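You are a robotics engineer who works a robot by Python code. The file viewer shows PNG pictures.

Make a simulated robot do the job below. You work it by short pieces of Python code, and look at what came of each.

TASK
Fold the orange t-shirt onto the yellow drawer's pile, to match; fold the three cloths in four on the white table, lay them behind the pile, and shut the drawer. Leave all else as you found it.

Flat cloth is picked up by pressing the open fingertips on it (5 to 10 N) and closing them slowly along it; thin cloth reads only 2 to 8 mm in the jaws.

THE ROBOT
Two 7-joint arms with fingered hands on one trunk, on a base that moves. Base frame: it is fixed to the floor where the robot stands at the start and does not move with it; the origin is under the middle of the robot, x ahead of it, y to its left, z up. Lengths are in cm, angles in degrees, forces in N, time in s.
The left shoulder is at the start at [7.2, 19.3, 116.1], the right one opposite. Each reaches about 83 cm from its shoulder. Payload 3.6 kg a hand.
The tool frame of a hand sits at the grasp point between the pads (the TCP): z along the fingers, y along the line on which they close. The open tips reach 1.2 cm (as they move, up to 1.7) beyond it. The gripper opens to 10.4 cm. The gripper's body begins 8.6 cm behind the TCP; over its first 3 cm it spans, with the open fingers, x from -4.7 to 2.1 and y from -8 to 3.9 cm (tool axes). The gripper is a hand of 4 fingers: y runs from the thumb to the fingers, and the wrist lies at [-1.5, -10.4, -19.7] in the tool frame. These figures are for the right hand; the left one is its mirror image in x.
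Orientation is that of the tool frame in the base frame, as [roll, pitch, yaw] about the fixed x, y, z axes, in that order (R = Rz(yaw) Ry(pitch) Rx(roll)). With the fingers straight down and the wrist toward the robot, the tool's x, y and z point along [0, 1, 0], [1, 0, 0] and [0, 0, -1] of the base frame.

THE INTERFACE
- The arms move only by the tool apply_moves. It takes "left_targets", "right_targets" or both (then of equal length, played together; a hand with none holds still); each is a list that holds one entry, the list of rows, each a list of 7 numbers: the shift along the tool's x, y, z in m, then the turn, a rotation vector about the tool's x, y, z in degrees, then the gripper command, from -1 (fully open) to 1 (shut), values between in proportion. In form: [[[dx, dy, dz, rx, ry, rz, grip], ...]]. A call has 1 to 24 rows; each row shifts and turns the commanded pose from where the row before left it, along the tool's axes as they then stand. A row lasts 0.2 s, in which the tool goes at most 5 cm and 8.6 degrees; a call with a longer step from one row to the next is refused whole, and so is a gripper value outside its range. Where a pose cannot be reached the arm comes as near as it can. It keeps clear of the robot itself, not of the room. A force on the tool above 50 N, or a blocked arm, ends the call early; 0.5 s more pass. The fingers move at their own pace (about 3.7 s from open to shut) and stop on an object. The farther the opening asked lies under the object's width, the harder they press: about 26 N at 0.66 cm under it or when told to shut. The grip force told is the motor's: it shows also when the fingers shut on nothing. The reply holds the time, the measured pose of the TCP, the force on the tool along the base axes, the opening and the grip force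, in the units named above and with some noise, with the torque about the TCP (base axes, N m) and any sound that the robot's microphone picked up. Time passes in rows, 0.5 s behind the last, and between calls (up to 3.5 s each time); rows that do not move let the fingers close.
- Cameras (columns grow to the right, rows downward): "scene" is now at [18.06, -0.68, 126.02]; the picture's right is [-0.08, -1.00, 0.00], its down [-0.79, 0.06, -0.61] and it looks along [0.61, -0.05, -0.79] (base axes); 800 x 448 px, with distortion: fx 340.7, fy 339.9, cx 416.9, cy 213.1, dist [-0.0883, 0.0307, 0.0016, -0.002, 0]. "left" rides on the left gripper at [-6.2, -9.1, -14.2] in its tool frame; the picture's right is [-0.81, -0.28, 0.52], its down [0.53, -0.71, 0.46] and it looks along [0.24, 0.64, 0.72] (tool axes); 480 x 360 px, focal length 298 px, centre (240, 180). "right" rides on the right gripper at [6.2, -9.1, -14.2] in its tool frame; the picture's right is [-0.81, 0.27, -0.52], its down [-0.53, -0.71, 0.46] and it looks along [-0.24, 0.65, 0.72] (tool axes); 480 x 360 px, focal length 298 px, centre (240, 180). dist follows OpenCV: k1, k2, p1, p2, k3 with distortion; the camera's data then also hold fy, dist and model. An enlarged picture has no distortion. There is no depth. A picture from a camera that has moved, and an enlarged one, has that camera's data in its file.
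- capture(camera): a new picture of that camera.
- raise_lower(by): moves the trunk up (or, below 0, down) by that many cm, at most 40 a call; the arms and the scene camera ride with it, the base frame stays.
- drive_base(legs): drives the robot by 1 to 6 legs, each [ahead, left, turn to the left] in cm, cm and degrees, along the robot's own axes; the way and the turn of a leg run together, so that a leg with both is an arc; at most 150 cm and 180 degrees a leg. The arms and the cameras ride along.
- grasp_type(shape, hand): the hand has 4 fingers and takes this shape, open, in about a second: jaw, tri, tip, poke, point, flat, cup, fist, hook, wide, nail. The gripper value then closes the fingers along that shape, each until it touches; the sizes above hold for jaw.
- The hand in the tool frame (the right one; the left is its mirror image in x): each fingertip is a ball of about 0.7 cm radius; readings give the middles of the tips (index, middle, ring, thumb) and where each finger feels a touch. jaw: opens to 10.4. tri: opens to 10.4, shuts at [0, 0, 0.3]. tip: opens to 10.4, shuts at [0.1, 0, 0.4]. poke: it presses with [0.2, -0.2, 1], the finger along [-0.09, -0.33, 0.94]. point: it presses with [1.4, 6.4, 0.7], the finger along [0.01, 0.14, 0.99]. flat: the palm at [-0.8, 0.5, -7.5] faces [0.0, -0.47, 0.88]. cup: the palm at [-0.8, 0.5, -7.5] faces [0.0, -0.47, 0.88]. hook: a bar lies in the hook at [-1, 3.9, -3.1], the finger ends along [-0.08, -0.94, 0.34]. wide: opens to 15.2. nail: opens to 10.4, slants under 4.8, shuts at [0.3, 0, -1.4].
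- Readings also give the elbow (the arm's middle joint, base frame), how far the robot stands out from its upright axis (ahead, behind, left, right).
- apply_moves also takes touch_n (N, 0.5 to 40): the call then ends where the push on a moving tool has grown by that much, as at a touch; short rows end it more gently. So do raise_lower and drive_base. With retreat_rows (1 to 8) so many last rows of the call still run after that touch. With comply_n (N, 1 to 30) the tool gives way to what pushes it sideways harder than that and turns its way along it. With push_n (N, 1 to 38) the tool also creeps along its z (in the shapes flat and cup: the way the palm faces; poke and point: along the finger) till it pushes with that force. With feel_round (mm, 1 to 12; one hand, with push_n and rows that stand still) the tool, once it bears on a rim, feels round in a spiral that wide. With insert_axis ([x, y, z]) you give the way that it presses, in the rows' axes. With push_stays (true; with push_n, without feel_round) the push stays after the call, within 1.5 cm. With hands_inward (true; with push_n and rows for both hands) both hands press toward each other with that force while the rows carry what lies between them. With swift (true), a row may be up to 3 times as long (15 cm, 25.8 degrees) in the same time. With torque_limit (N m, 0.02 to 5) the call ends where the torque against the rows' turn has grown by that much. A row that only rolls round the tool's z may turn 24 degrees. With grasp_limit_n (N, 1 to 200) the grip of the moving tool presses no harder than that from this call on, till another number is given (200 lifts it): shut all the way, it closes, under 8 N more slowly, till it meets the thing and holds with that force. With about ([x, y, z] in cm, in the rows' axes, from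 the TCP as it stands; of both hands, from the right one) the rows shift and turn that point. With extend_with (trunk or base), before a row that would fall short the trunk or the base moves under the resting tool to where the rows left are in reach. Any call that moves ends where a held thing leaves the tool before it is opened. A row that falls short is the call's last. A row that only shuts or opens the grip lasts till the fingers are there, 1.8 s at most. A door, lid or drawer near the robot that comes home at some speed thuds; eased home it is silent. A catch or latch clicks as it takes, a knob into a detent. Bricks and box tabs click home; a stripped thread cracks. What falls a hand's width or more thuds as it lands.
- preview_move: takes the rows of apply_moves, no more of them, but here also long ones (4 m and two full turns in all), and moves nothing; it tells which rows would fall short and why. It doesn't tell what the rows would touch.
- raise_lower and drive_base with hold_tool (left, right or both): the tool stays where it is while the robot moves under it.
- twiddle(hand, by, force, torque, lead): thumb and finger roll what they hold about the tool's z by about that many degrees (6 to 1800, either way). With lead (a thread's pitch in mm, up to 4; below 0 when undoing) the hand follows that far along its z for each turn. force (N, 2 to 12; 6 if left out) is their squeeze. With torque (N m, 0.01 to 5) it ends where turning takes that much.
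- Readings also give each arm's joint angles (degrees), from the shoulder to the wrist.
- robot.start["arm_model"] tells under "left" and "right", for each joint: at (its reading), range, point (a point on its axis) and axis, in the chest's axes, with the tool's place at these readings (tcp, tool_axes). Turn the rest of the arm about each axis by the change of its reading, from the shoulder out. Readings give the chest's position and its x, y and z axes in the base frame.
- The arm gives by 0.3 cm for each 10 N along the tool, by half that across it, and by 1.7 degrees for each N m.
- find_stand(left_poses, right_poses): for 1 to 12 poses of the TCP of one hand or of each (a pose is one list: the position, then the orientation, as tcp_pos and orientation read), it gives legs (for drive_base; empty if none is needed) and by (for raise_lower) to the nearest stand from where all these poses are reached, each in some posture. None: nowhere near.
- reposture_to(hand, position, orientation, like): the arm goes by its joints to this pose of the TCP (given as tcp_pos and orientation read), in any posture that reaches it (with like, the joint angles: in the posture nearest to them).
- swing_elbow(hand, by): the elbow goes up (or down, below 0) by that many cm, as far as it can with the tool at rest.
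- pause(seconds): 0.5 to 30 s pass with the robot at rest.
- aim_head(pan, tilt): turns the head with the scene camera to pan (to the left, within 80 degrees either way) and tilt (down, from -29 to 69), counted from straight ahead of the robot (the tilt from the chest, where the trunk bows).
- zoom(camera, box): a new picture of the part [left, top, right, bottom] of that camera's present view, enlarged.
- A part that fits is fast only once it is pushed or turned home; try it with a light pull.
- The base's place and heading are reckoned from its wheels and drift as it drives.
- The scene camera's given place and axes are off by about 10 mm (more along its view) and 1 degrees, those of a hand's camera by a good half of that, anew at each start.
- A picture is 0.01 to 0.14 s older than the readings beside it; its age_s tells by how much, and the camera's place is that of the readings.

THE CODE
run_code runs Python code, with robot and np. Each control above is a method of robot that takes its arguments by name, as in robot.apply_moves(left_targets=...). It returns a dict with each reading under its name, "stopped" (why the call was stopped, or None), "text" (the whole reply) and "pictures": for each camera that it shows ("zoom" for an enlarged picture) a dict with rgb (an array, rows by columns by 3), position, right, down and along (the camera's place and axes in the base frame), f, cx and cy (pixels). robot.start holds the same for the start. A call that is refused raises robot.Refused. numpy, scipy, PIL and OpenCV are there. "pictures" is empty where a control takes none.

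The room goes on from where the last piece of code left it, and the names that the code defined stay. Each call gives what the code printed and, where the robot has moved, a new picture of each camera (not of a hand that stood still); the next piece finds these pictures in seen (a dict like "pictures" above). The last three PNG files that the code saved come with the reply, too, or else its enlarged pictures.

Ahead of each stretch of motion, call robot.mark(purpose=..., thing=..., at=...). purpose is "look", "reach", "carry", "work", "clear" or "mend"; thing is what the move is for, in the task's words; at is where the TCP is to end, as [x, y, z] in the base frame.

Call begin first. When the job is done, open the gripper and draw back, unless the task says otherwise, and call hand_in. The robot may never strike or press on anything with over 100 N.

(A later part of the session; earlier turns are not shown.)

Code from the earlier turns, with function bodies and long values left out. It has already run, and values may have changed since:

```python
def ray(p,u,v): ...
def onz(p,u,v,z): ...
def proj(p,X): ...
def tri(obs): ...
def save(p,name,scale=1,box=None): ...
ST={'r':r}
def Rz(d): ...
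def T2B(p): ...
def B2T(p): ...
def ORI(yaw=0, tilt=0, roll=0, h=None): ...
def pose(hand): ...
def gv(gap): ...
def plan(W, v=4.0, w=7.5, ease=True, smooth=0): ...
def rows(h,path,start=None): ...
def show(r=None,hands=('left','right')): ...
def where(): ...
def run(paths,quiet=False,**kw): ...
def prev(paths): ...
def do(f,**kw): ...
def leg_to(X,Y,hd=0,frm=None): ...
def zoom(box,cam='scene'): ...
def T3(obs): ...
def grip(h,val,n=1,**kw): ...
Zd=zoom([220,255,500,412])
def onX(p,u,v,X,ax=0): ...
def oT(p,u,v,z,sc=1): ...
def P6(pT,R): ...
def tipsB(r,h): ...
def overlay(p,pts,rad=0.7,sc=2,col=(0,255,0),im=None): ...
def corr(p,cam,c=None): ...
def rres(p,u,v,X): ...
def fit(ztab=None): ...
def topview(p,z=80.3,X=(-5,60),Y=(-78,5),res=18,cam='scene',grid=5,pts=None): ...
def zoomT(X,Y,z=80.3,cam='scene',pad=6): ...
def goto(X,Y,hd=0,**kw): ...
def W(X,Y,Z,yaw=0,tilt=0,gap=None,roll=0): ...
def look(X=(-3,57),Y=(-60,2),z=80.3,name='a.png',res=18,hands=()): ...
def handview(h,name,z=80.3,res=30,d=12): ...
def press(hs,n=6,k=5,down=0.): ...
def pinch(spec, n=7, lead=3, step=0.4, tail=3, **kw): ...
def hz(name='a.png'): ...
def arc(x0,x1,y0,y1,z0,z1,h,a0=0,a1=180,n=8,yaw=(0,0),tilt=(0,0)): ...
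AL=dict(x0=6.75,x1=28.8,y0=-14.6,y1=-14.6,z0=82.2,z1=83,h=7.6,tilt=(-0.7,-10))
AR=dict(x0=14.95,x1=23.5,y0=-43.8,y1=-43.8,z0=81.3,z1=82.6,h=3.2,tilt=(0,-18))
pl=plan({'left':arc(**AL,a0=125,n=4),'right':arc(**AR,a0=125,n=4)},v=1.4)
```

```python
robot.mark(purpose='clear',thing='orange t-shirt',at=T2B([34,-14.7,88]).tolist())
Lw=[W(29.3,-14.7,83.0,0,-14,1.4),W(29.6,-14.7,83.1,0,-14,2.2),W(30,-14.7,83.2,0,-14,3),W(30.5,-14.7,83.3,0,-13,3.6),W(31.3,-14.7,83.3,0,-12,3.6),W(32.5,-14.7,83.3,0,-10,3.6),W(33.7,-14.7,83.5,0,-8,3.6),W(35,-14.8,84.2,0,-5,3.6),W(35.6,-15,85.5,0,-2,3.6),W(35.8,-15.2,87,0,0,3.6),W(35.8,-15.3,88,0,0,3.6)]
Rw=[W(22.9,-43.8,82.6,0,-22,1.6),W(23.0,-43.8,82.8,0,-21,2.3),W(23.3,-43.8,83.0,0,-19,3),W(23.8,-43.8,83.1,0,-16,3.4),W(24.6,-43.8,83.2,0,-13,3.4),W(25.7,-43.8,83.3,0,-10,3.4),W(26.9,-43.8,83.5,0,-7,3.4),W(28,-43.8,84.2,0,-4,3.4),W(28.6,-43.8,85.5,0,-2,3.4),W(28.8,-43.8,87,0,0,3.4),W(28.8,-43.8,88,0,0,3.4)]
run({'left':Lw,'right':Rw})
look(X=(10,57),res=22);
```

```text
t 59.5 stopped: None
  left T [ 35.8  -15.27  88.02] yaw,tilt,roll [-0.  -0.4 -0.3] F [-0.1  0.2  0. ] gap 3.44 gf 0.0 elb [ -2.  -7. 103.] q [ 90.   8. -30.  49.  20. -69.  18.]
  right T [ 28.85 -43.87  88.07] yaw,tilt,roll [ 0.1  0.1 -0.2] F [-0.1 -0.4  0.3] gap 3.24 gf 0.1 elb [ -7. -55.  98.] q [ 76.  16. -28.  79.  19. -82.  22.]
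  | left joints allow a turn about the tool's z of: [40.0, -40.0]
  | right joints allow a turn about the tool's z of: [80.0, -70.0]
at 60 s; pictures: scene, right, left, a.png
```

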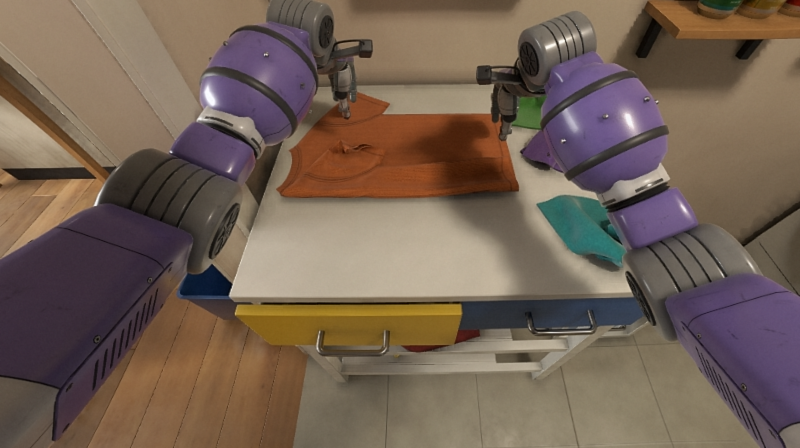

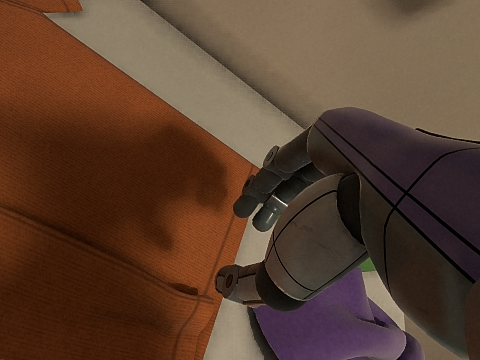

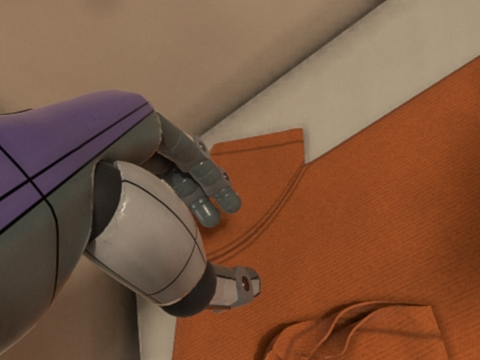

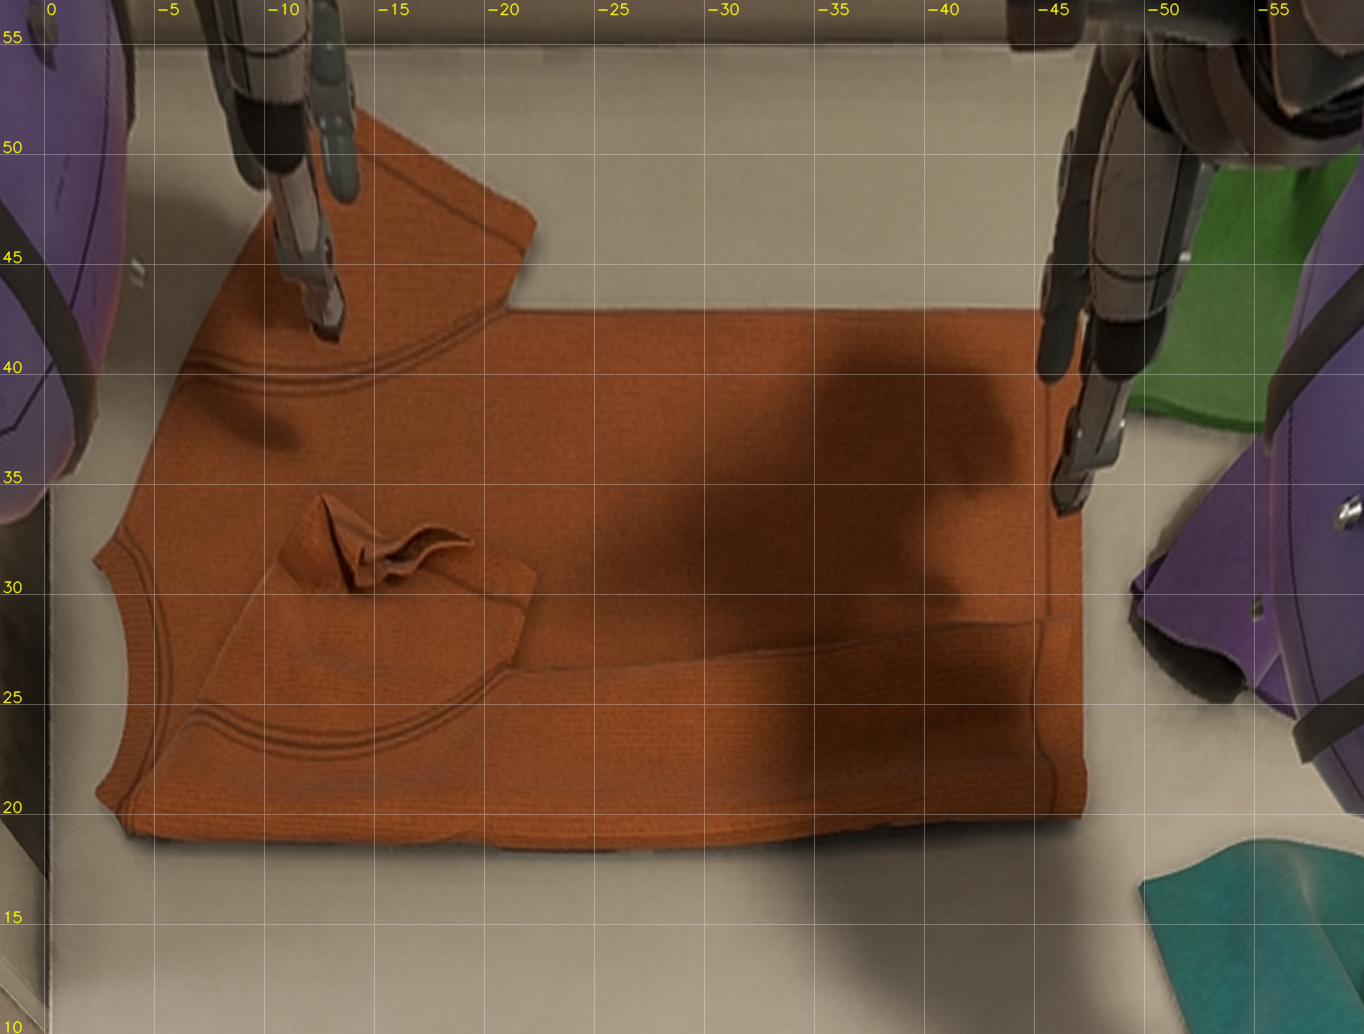

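```python
Zq=zoom([300,125,400,185]);save(Zq,'a.png',1.5)
Zq2=zoom([230,260,480,360],'left');save(Zq2,'b.png',2)
```

```text
at 60 s; pictures: a.png, b.png
```

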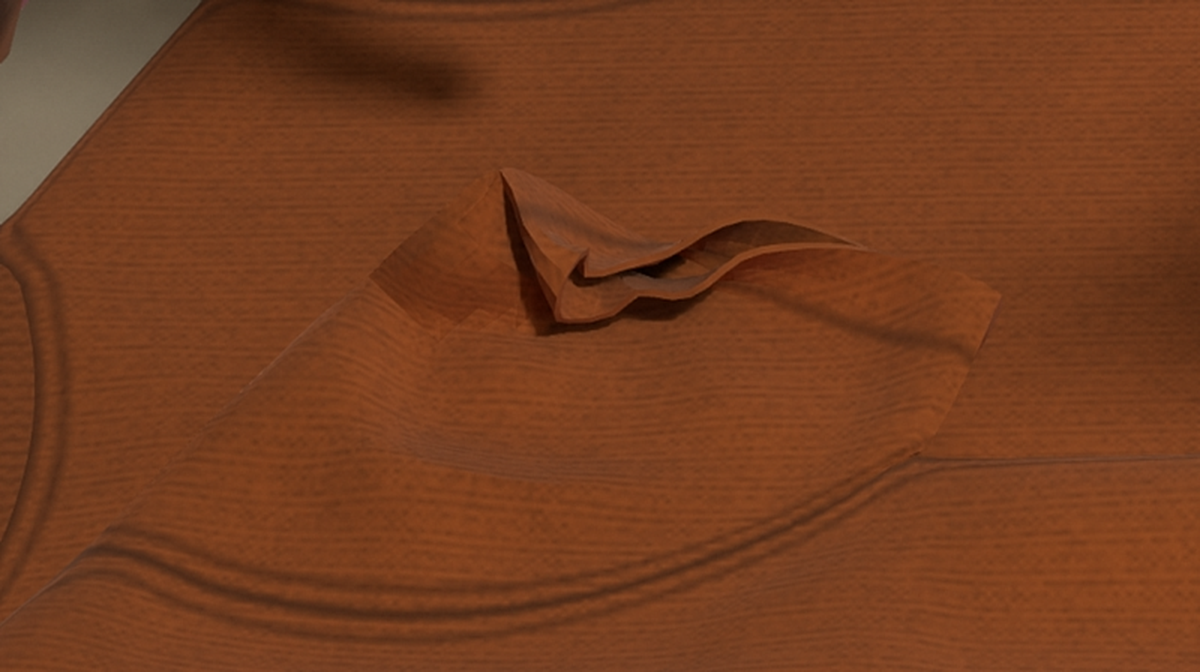

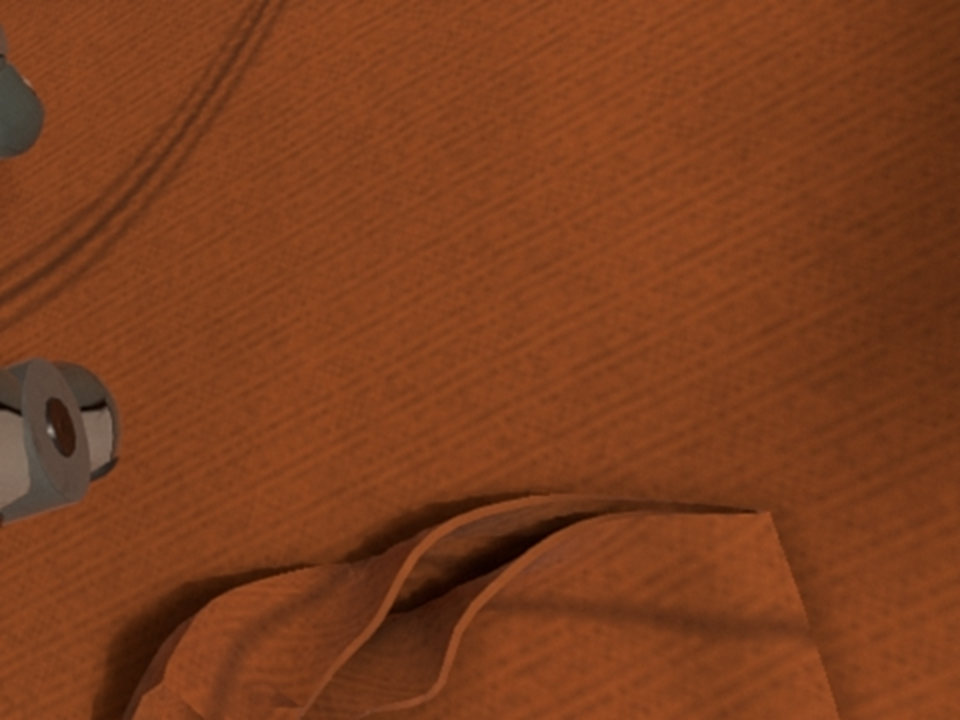

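```python
robot.mark(purpose='work',thing='orange t-shirt',at=T2B([35.5,-15,86]).tolist())
pl=plan({'left':[W(28,-15.2,86.5),W(25,-15.2,83.5),W(25.6,-15.2,82.2),W(28,-15.2,82.05),W(34.5,-15,81.95),W(35.5,-14.6,86)]},v=[3,2,1.2,1.2,1.2,2],ease=True)
run(pl,grasp_limit_n=12)
look(X=(10,57),res=22);
```

```text
t 63.3 stopped: None
  left T [ 35.53 -14.48  85.99] yaw,tilt,roll [-0.1 -0.   0.1] F [-0.   0.1 -0.1] gap 3.46 gf 0.2 elb [ -3.  -6. 102.] q [ 88.   9. -30.  50.  19. -67.  18.]
  | left joints allow a turn about the tool's z of: [40.0, -40.0]
at 63 s; pictures: scene, left, a.png
```

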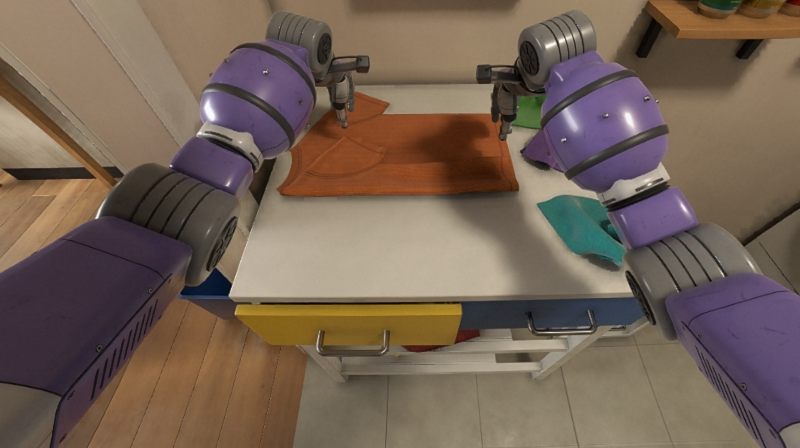

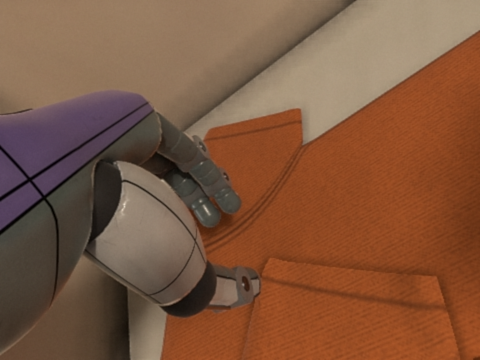

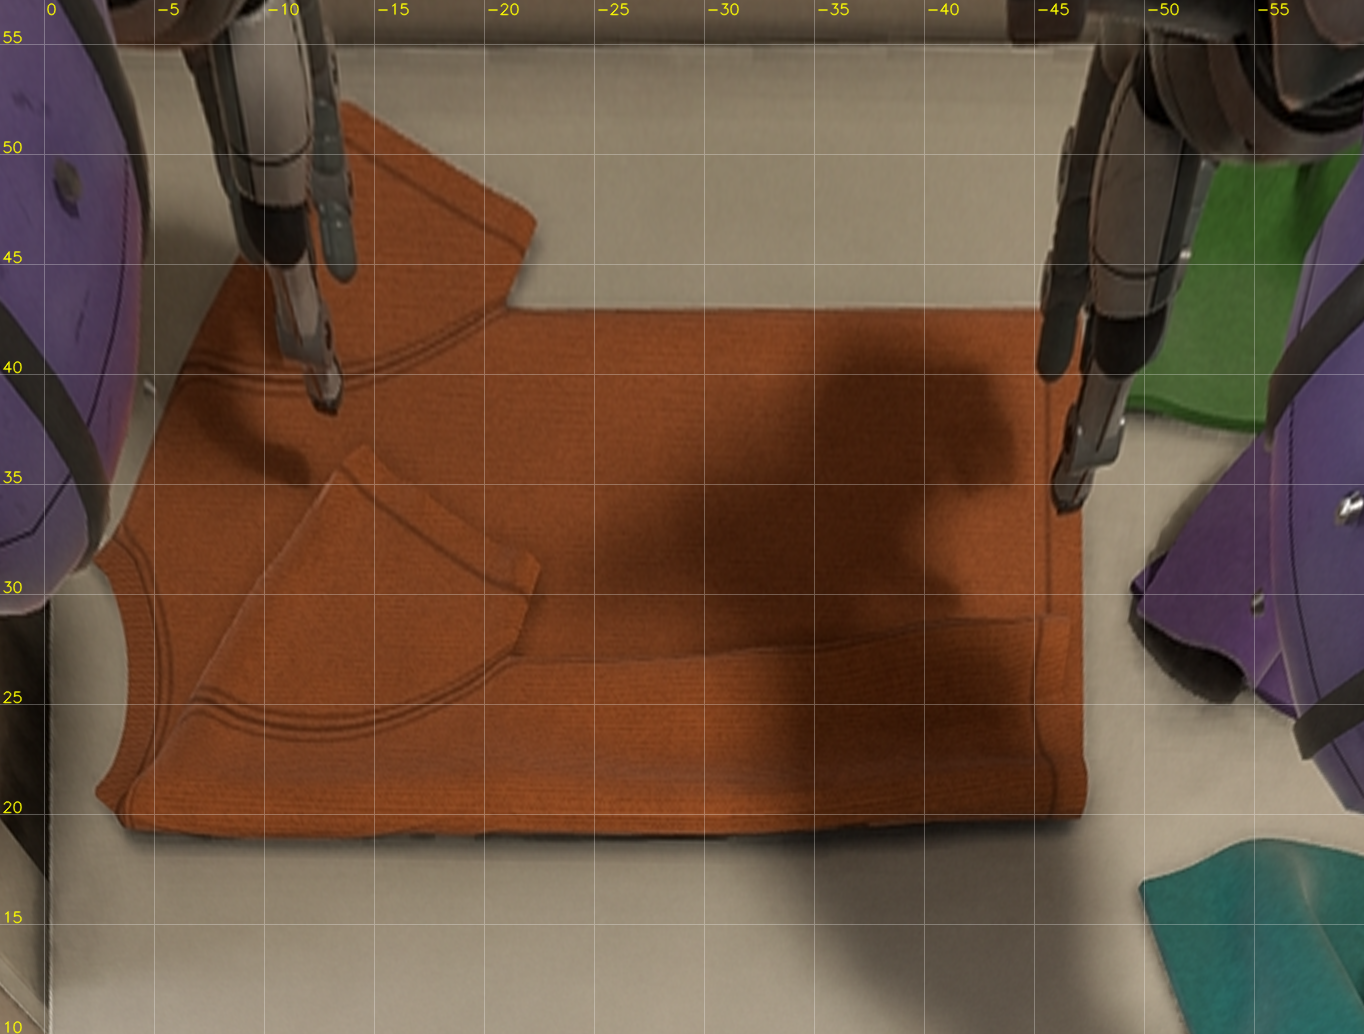

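```python
Zdc=corr(Zd,'scene')
for zz in (65,66.5,68): print('pile',zz,[oT(Zdc,u,v,zz,2)[:2] for u,v in [(625,200),(1103,183),(565,706),(1111,704),(742,146),(997,139)]])
robot.mark(purpose='reach',thing='orange t-shirt',at=T2B([48.1,-14.6,81.3]).tolist())
goto(-25.3,-28.1)
look(X=(10,57),res=22,hands=('left','right'));handview('left','b.png');handview('right','c.png');
```

```text
pile 65 [array([ 3.47, -7.99]), array([  4.11, -26.75]), array([-15.07,  -9.56]), array([-15.07, -27.16]), array([  5.91, -12.24]), array([  6.16, -22.48])]
pile 66.5 [array([ 2.57, -8.48]), array([  3.18, -26.79]), array([-15.53, -10.01]), array([-15.53, -27.18]), array([  4.95, -12.62]), array([  5.19, -22.61])]
pile 68 [array([ 1.66, -8.96]), array([  2.26, -26.83]), array([-16.  , -10.45]), array([-16.  , -27.21]), array([  3.98, -13.  ]), array([  4.22, -22.75])]
t 64.9 stopped: None
  left T [ 48.46 -14.24  85.93] yaw,tilt,roll [ 0.2 -0.   0.1] F [-0.1  0.1 -0.1] gap 3.46 gf 0.1 elb [ 10.  -6. 102.] q [ 88.   9. -30.  50.  19. -67.  18.]
  right T [ 41.89 -43.58  88.  ] yaw,tilt,roll [ 0.3  0.  -0.2] F [ 0.  -0.1  0.6] gap 3.24 gf 0.0 elb [  6. -55.  97.] q [ 76.  16. -28.  79.  19. -82.  22.]
robot T [-25.53 -28.53] hd 0.0 chest [-19.64 -28.47 116.95] bow 28.8 travel [-39.3, 14.3] out [80.0, 26.0, 30.0, 34.0] head [0.0, 52.0]
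at 65 s; pictures: scene, right, left, a.png, b.png, c.png
```

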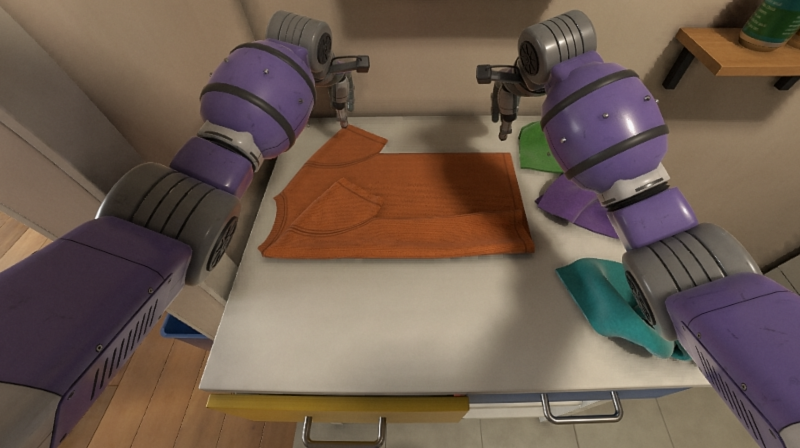

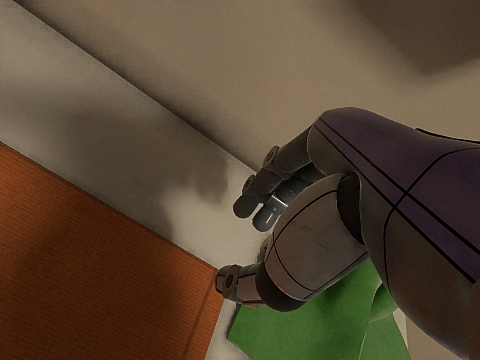

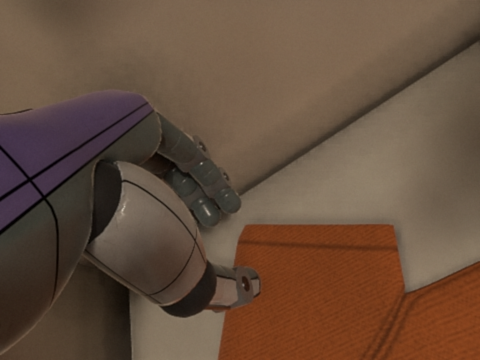

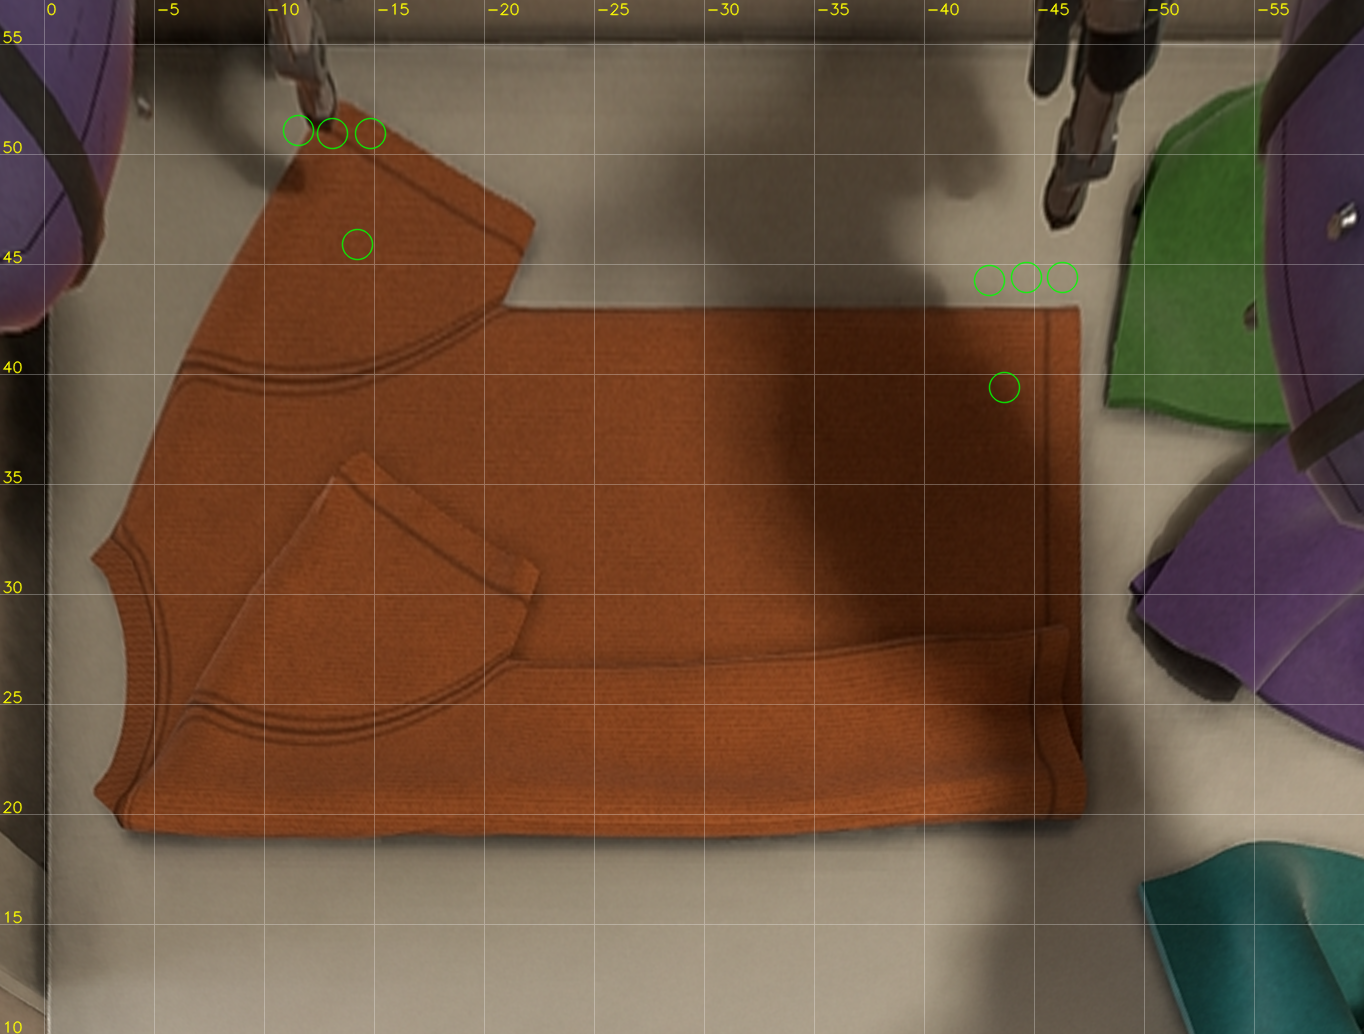

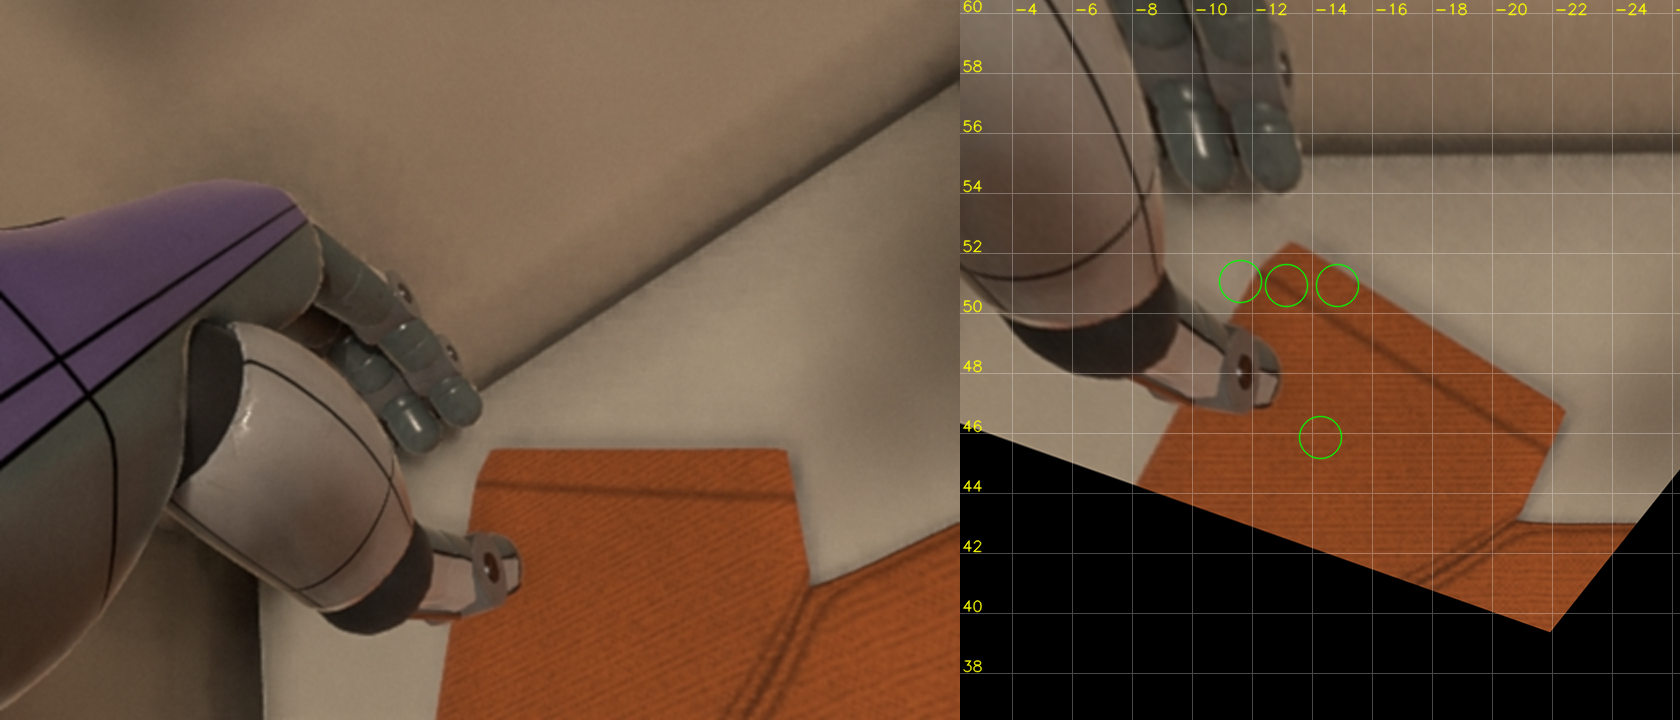

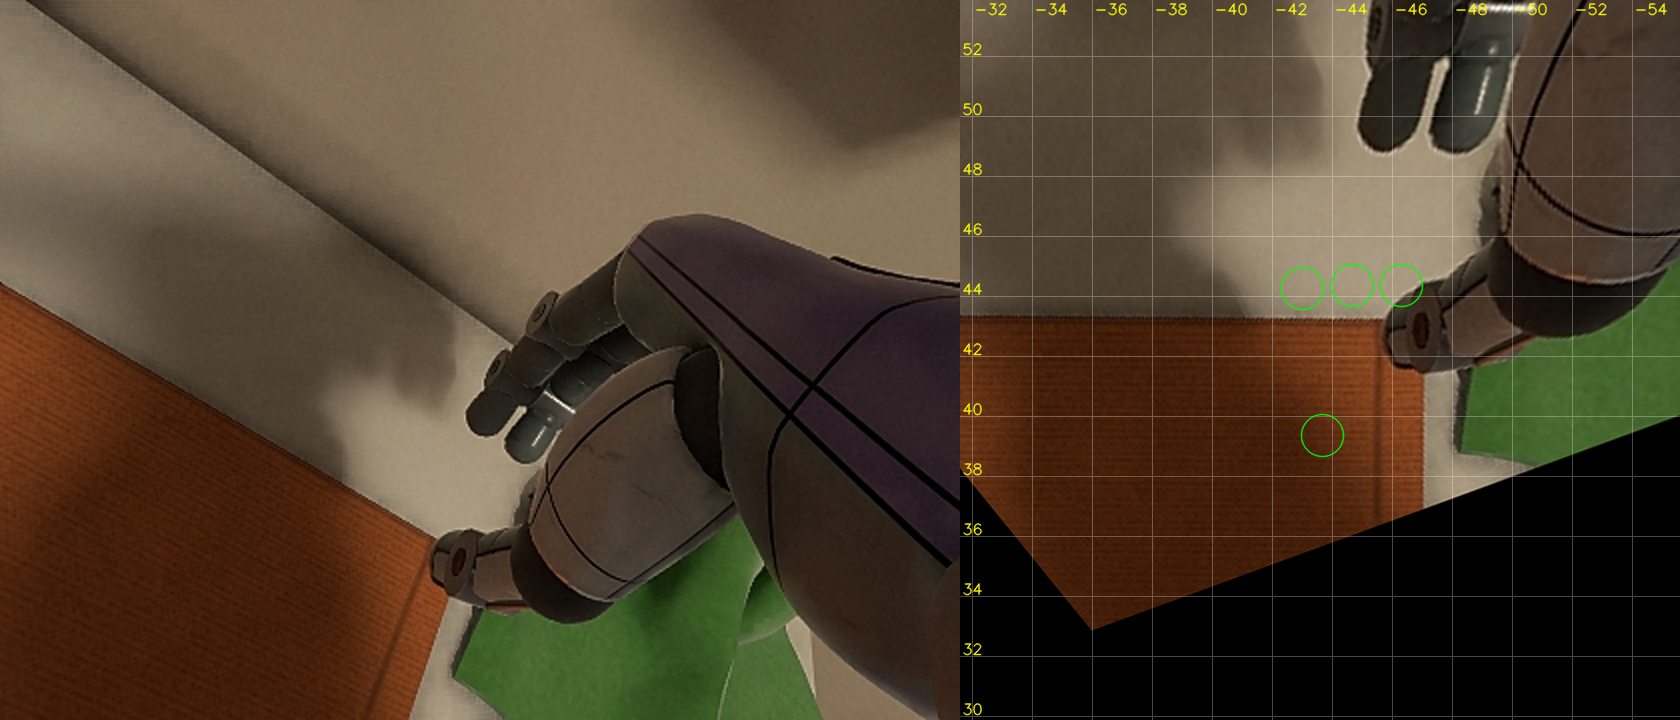

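```python
run(plan({'left':[W(48.1,-14.6,81.6,gap=3.45)],'right':[W(40.35,-43.7,81.6,gap=2.9)]},v=1.8))
pinch({'left':(3.45,-0.35),'right':(2.9,-0.35)},n=6,lead=5,grasp_limit_n=12)
print(ST['r']['left_fingertips'],ST['r']['right_fingertips']);hz('b.png');look(X=(10,57),res=22);
```

```text
t 66.4 stopped: None
  left T [ 48.12 -14.62  81.62] yaw,tilt,roll [ 0.2 -0.   0.1] F [-0.   0.3  0. ] gap 3.42 gf 0.1 elb [  9.  -7. 101.] q [ 85.   7. -30.  46.  18. -61.  18.]
  right T [ 40.35 -43.67  81.66] yaw,tilt,roll [ 0.3  0.1 -0.2] F [ 0.1 -0.2  0.5] gap 3.0 gf 0.1 elb [  4. -55.  94.] q [ 69.  16. -28.  79.  17. -74.  23.]
  | left joints allow a turn about the tool's z of: [30.0, -40.0]
  | right joints allow a turn about the tool's z of: [90.0, -80.0]
t 70.1 stopped: None
  left T [ 47.14 -14.66  81.25] yaw,tilt,roll [0.1 0.5 0. ] F [1.4 0.9 6.6] gap 0.82 gf 12.1 elb [  9.  -6. 100.] q [ 82.   9. -30.  51.  17. -62.  20.]
  right T [ 39.58 -43.67  81.19] yaw,tilt,roll [-0.2  0.6 -0.1] F [ 1.4 -1.2  7.6] gap 0.98 gf 12.1 elb [  3. -56.  94.] q [ 67.  17. -28.  81.  16. -74.  24.]
  | left_mean force: [0.93, 1.21, 6.85]
  | right_mean force: [1.31, 0.64, 6.95]
  | left joints allow a turn about the tool's z of: [40.0, -40.0]
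  | right joints allow a turn about the tool's z of: [90.0, -80.0]
[[-0.74, 0.91, 0.3], [1.15, 0.95, 0.31], [2.66, 0.62, -0.09], [-0.13, -0.56, 0.14]] [[0.58, 0.97, 0.32], [-1.09, 0.98, 0.34], [-2.63, 0.75, -0.01], [0.24, -0.52, 0.0]]
at 70 s; pictures: scene, right, left, b.png, a.png
```

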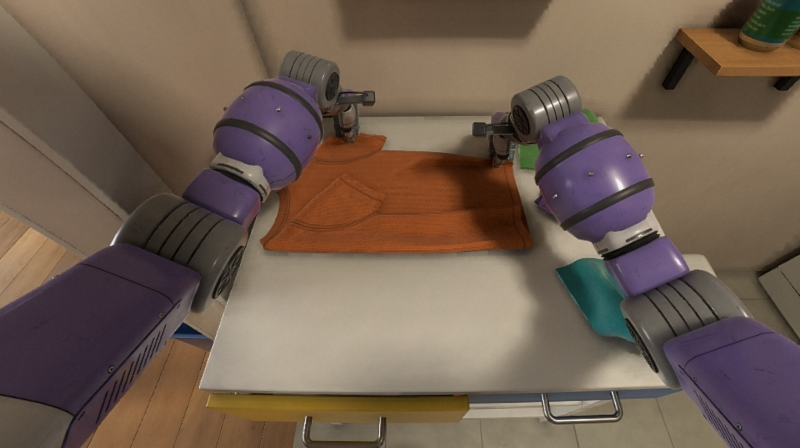

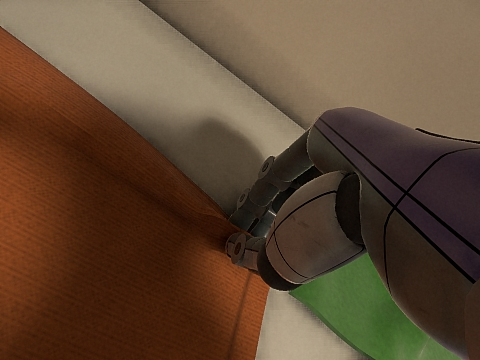

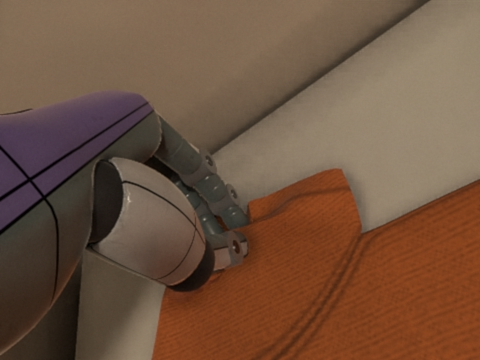

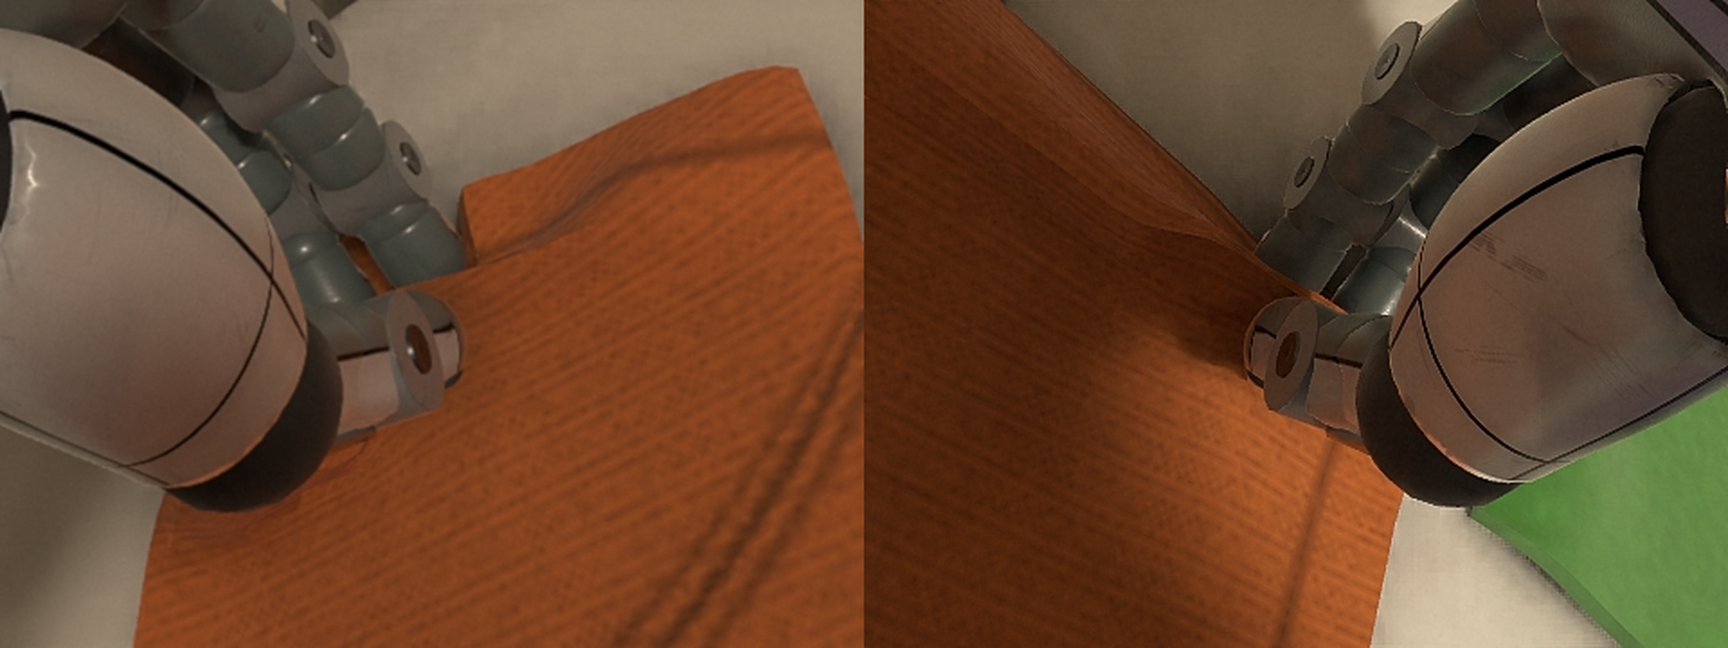

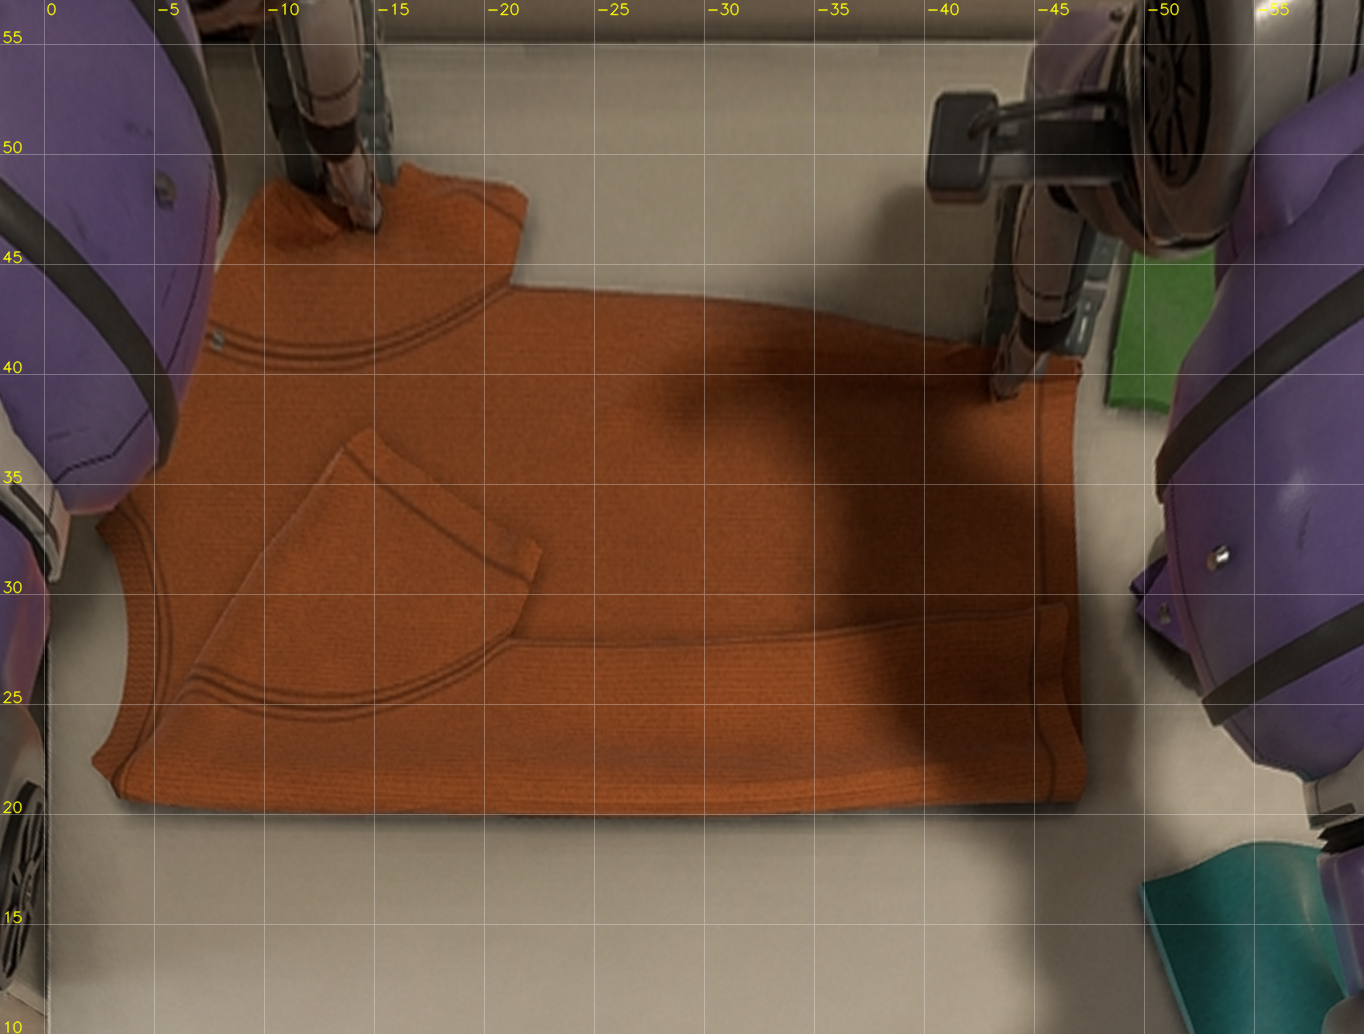

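```python
robot.mark(purpose='work',thing='orange t-shirt',at=T2B([28.3,-14.7,83]).tolist())
AL=dict(x0=47.15,x1=28.2,y0=-14.65,y1=-14.65,z0=81.3,z1=83.1,h=6.6,tilt=(0,30));AR=dict(x0=39.6,x1=34.8,y0=-43.7,y1=-43.7,z0=81.3,z1=82.7,h=1.9,tilt=(0,35))
pl=plan({'left':arc(**AL,n=12),'right':arc(**AR,n=12)},v=1.7)
t=prev(pl)
if 'short' not in t: run(pl)
look(X=(10,57),res=22);hz('b.png')
```

```text
every row is in reach
left fingertips at the last pose, as now bent (base frame): [[75.5, 19.1, 83.0], [74.3, 20.4, 83.0], [72.9, 21.3, 83.1], [74.2, 18.7, 82.5]]
right fingertips at the last pose, as now bent (base frame): [[99.6, 3.6, 82.7], [100.8, 2.3, 82.7], [101.7, 0.9, 82.8], [98.9, 2.3, 82.1]]
t 74.0 stopped: None
  left T [ 28.07 -14.56  82.8 ] yaw,tilt,roll [-0.1 29.5  0. ] F [-0.2 -0.4  0.4] gap 0.68 gf 12.0 elb [-13.   4.  88.] q [ 33.  27. -28. 121. -16. -57.  45.]
  right T [ 34.74 -43.73  82.37] yaw,tilt,roll [ 0.4 34.4 -0. ] F [-0.2  0.9  0.3] gap 0.58 gf 12.3 elb [-11. -58.  87.] q [ 38.  21. -23. 107. -16. -44.  40.]
  | left joints allow a turn about the tool's z of: [300.0, -80.0]
  | right joints allow a turn about the tool's z of: [70.0, -70.0]
at 76 s; pictures: scene, right, left, a.png, b.png
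```

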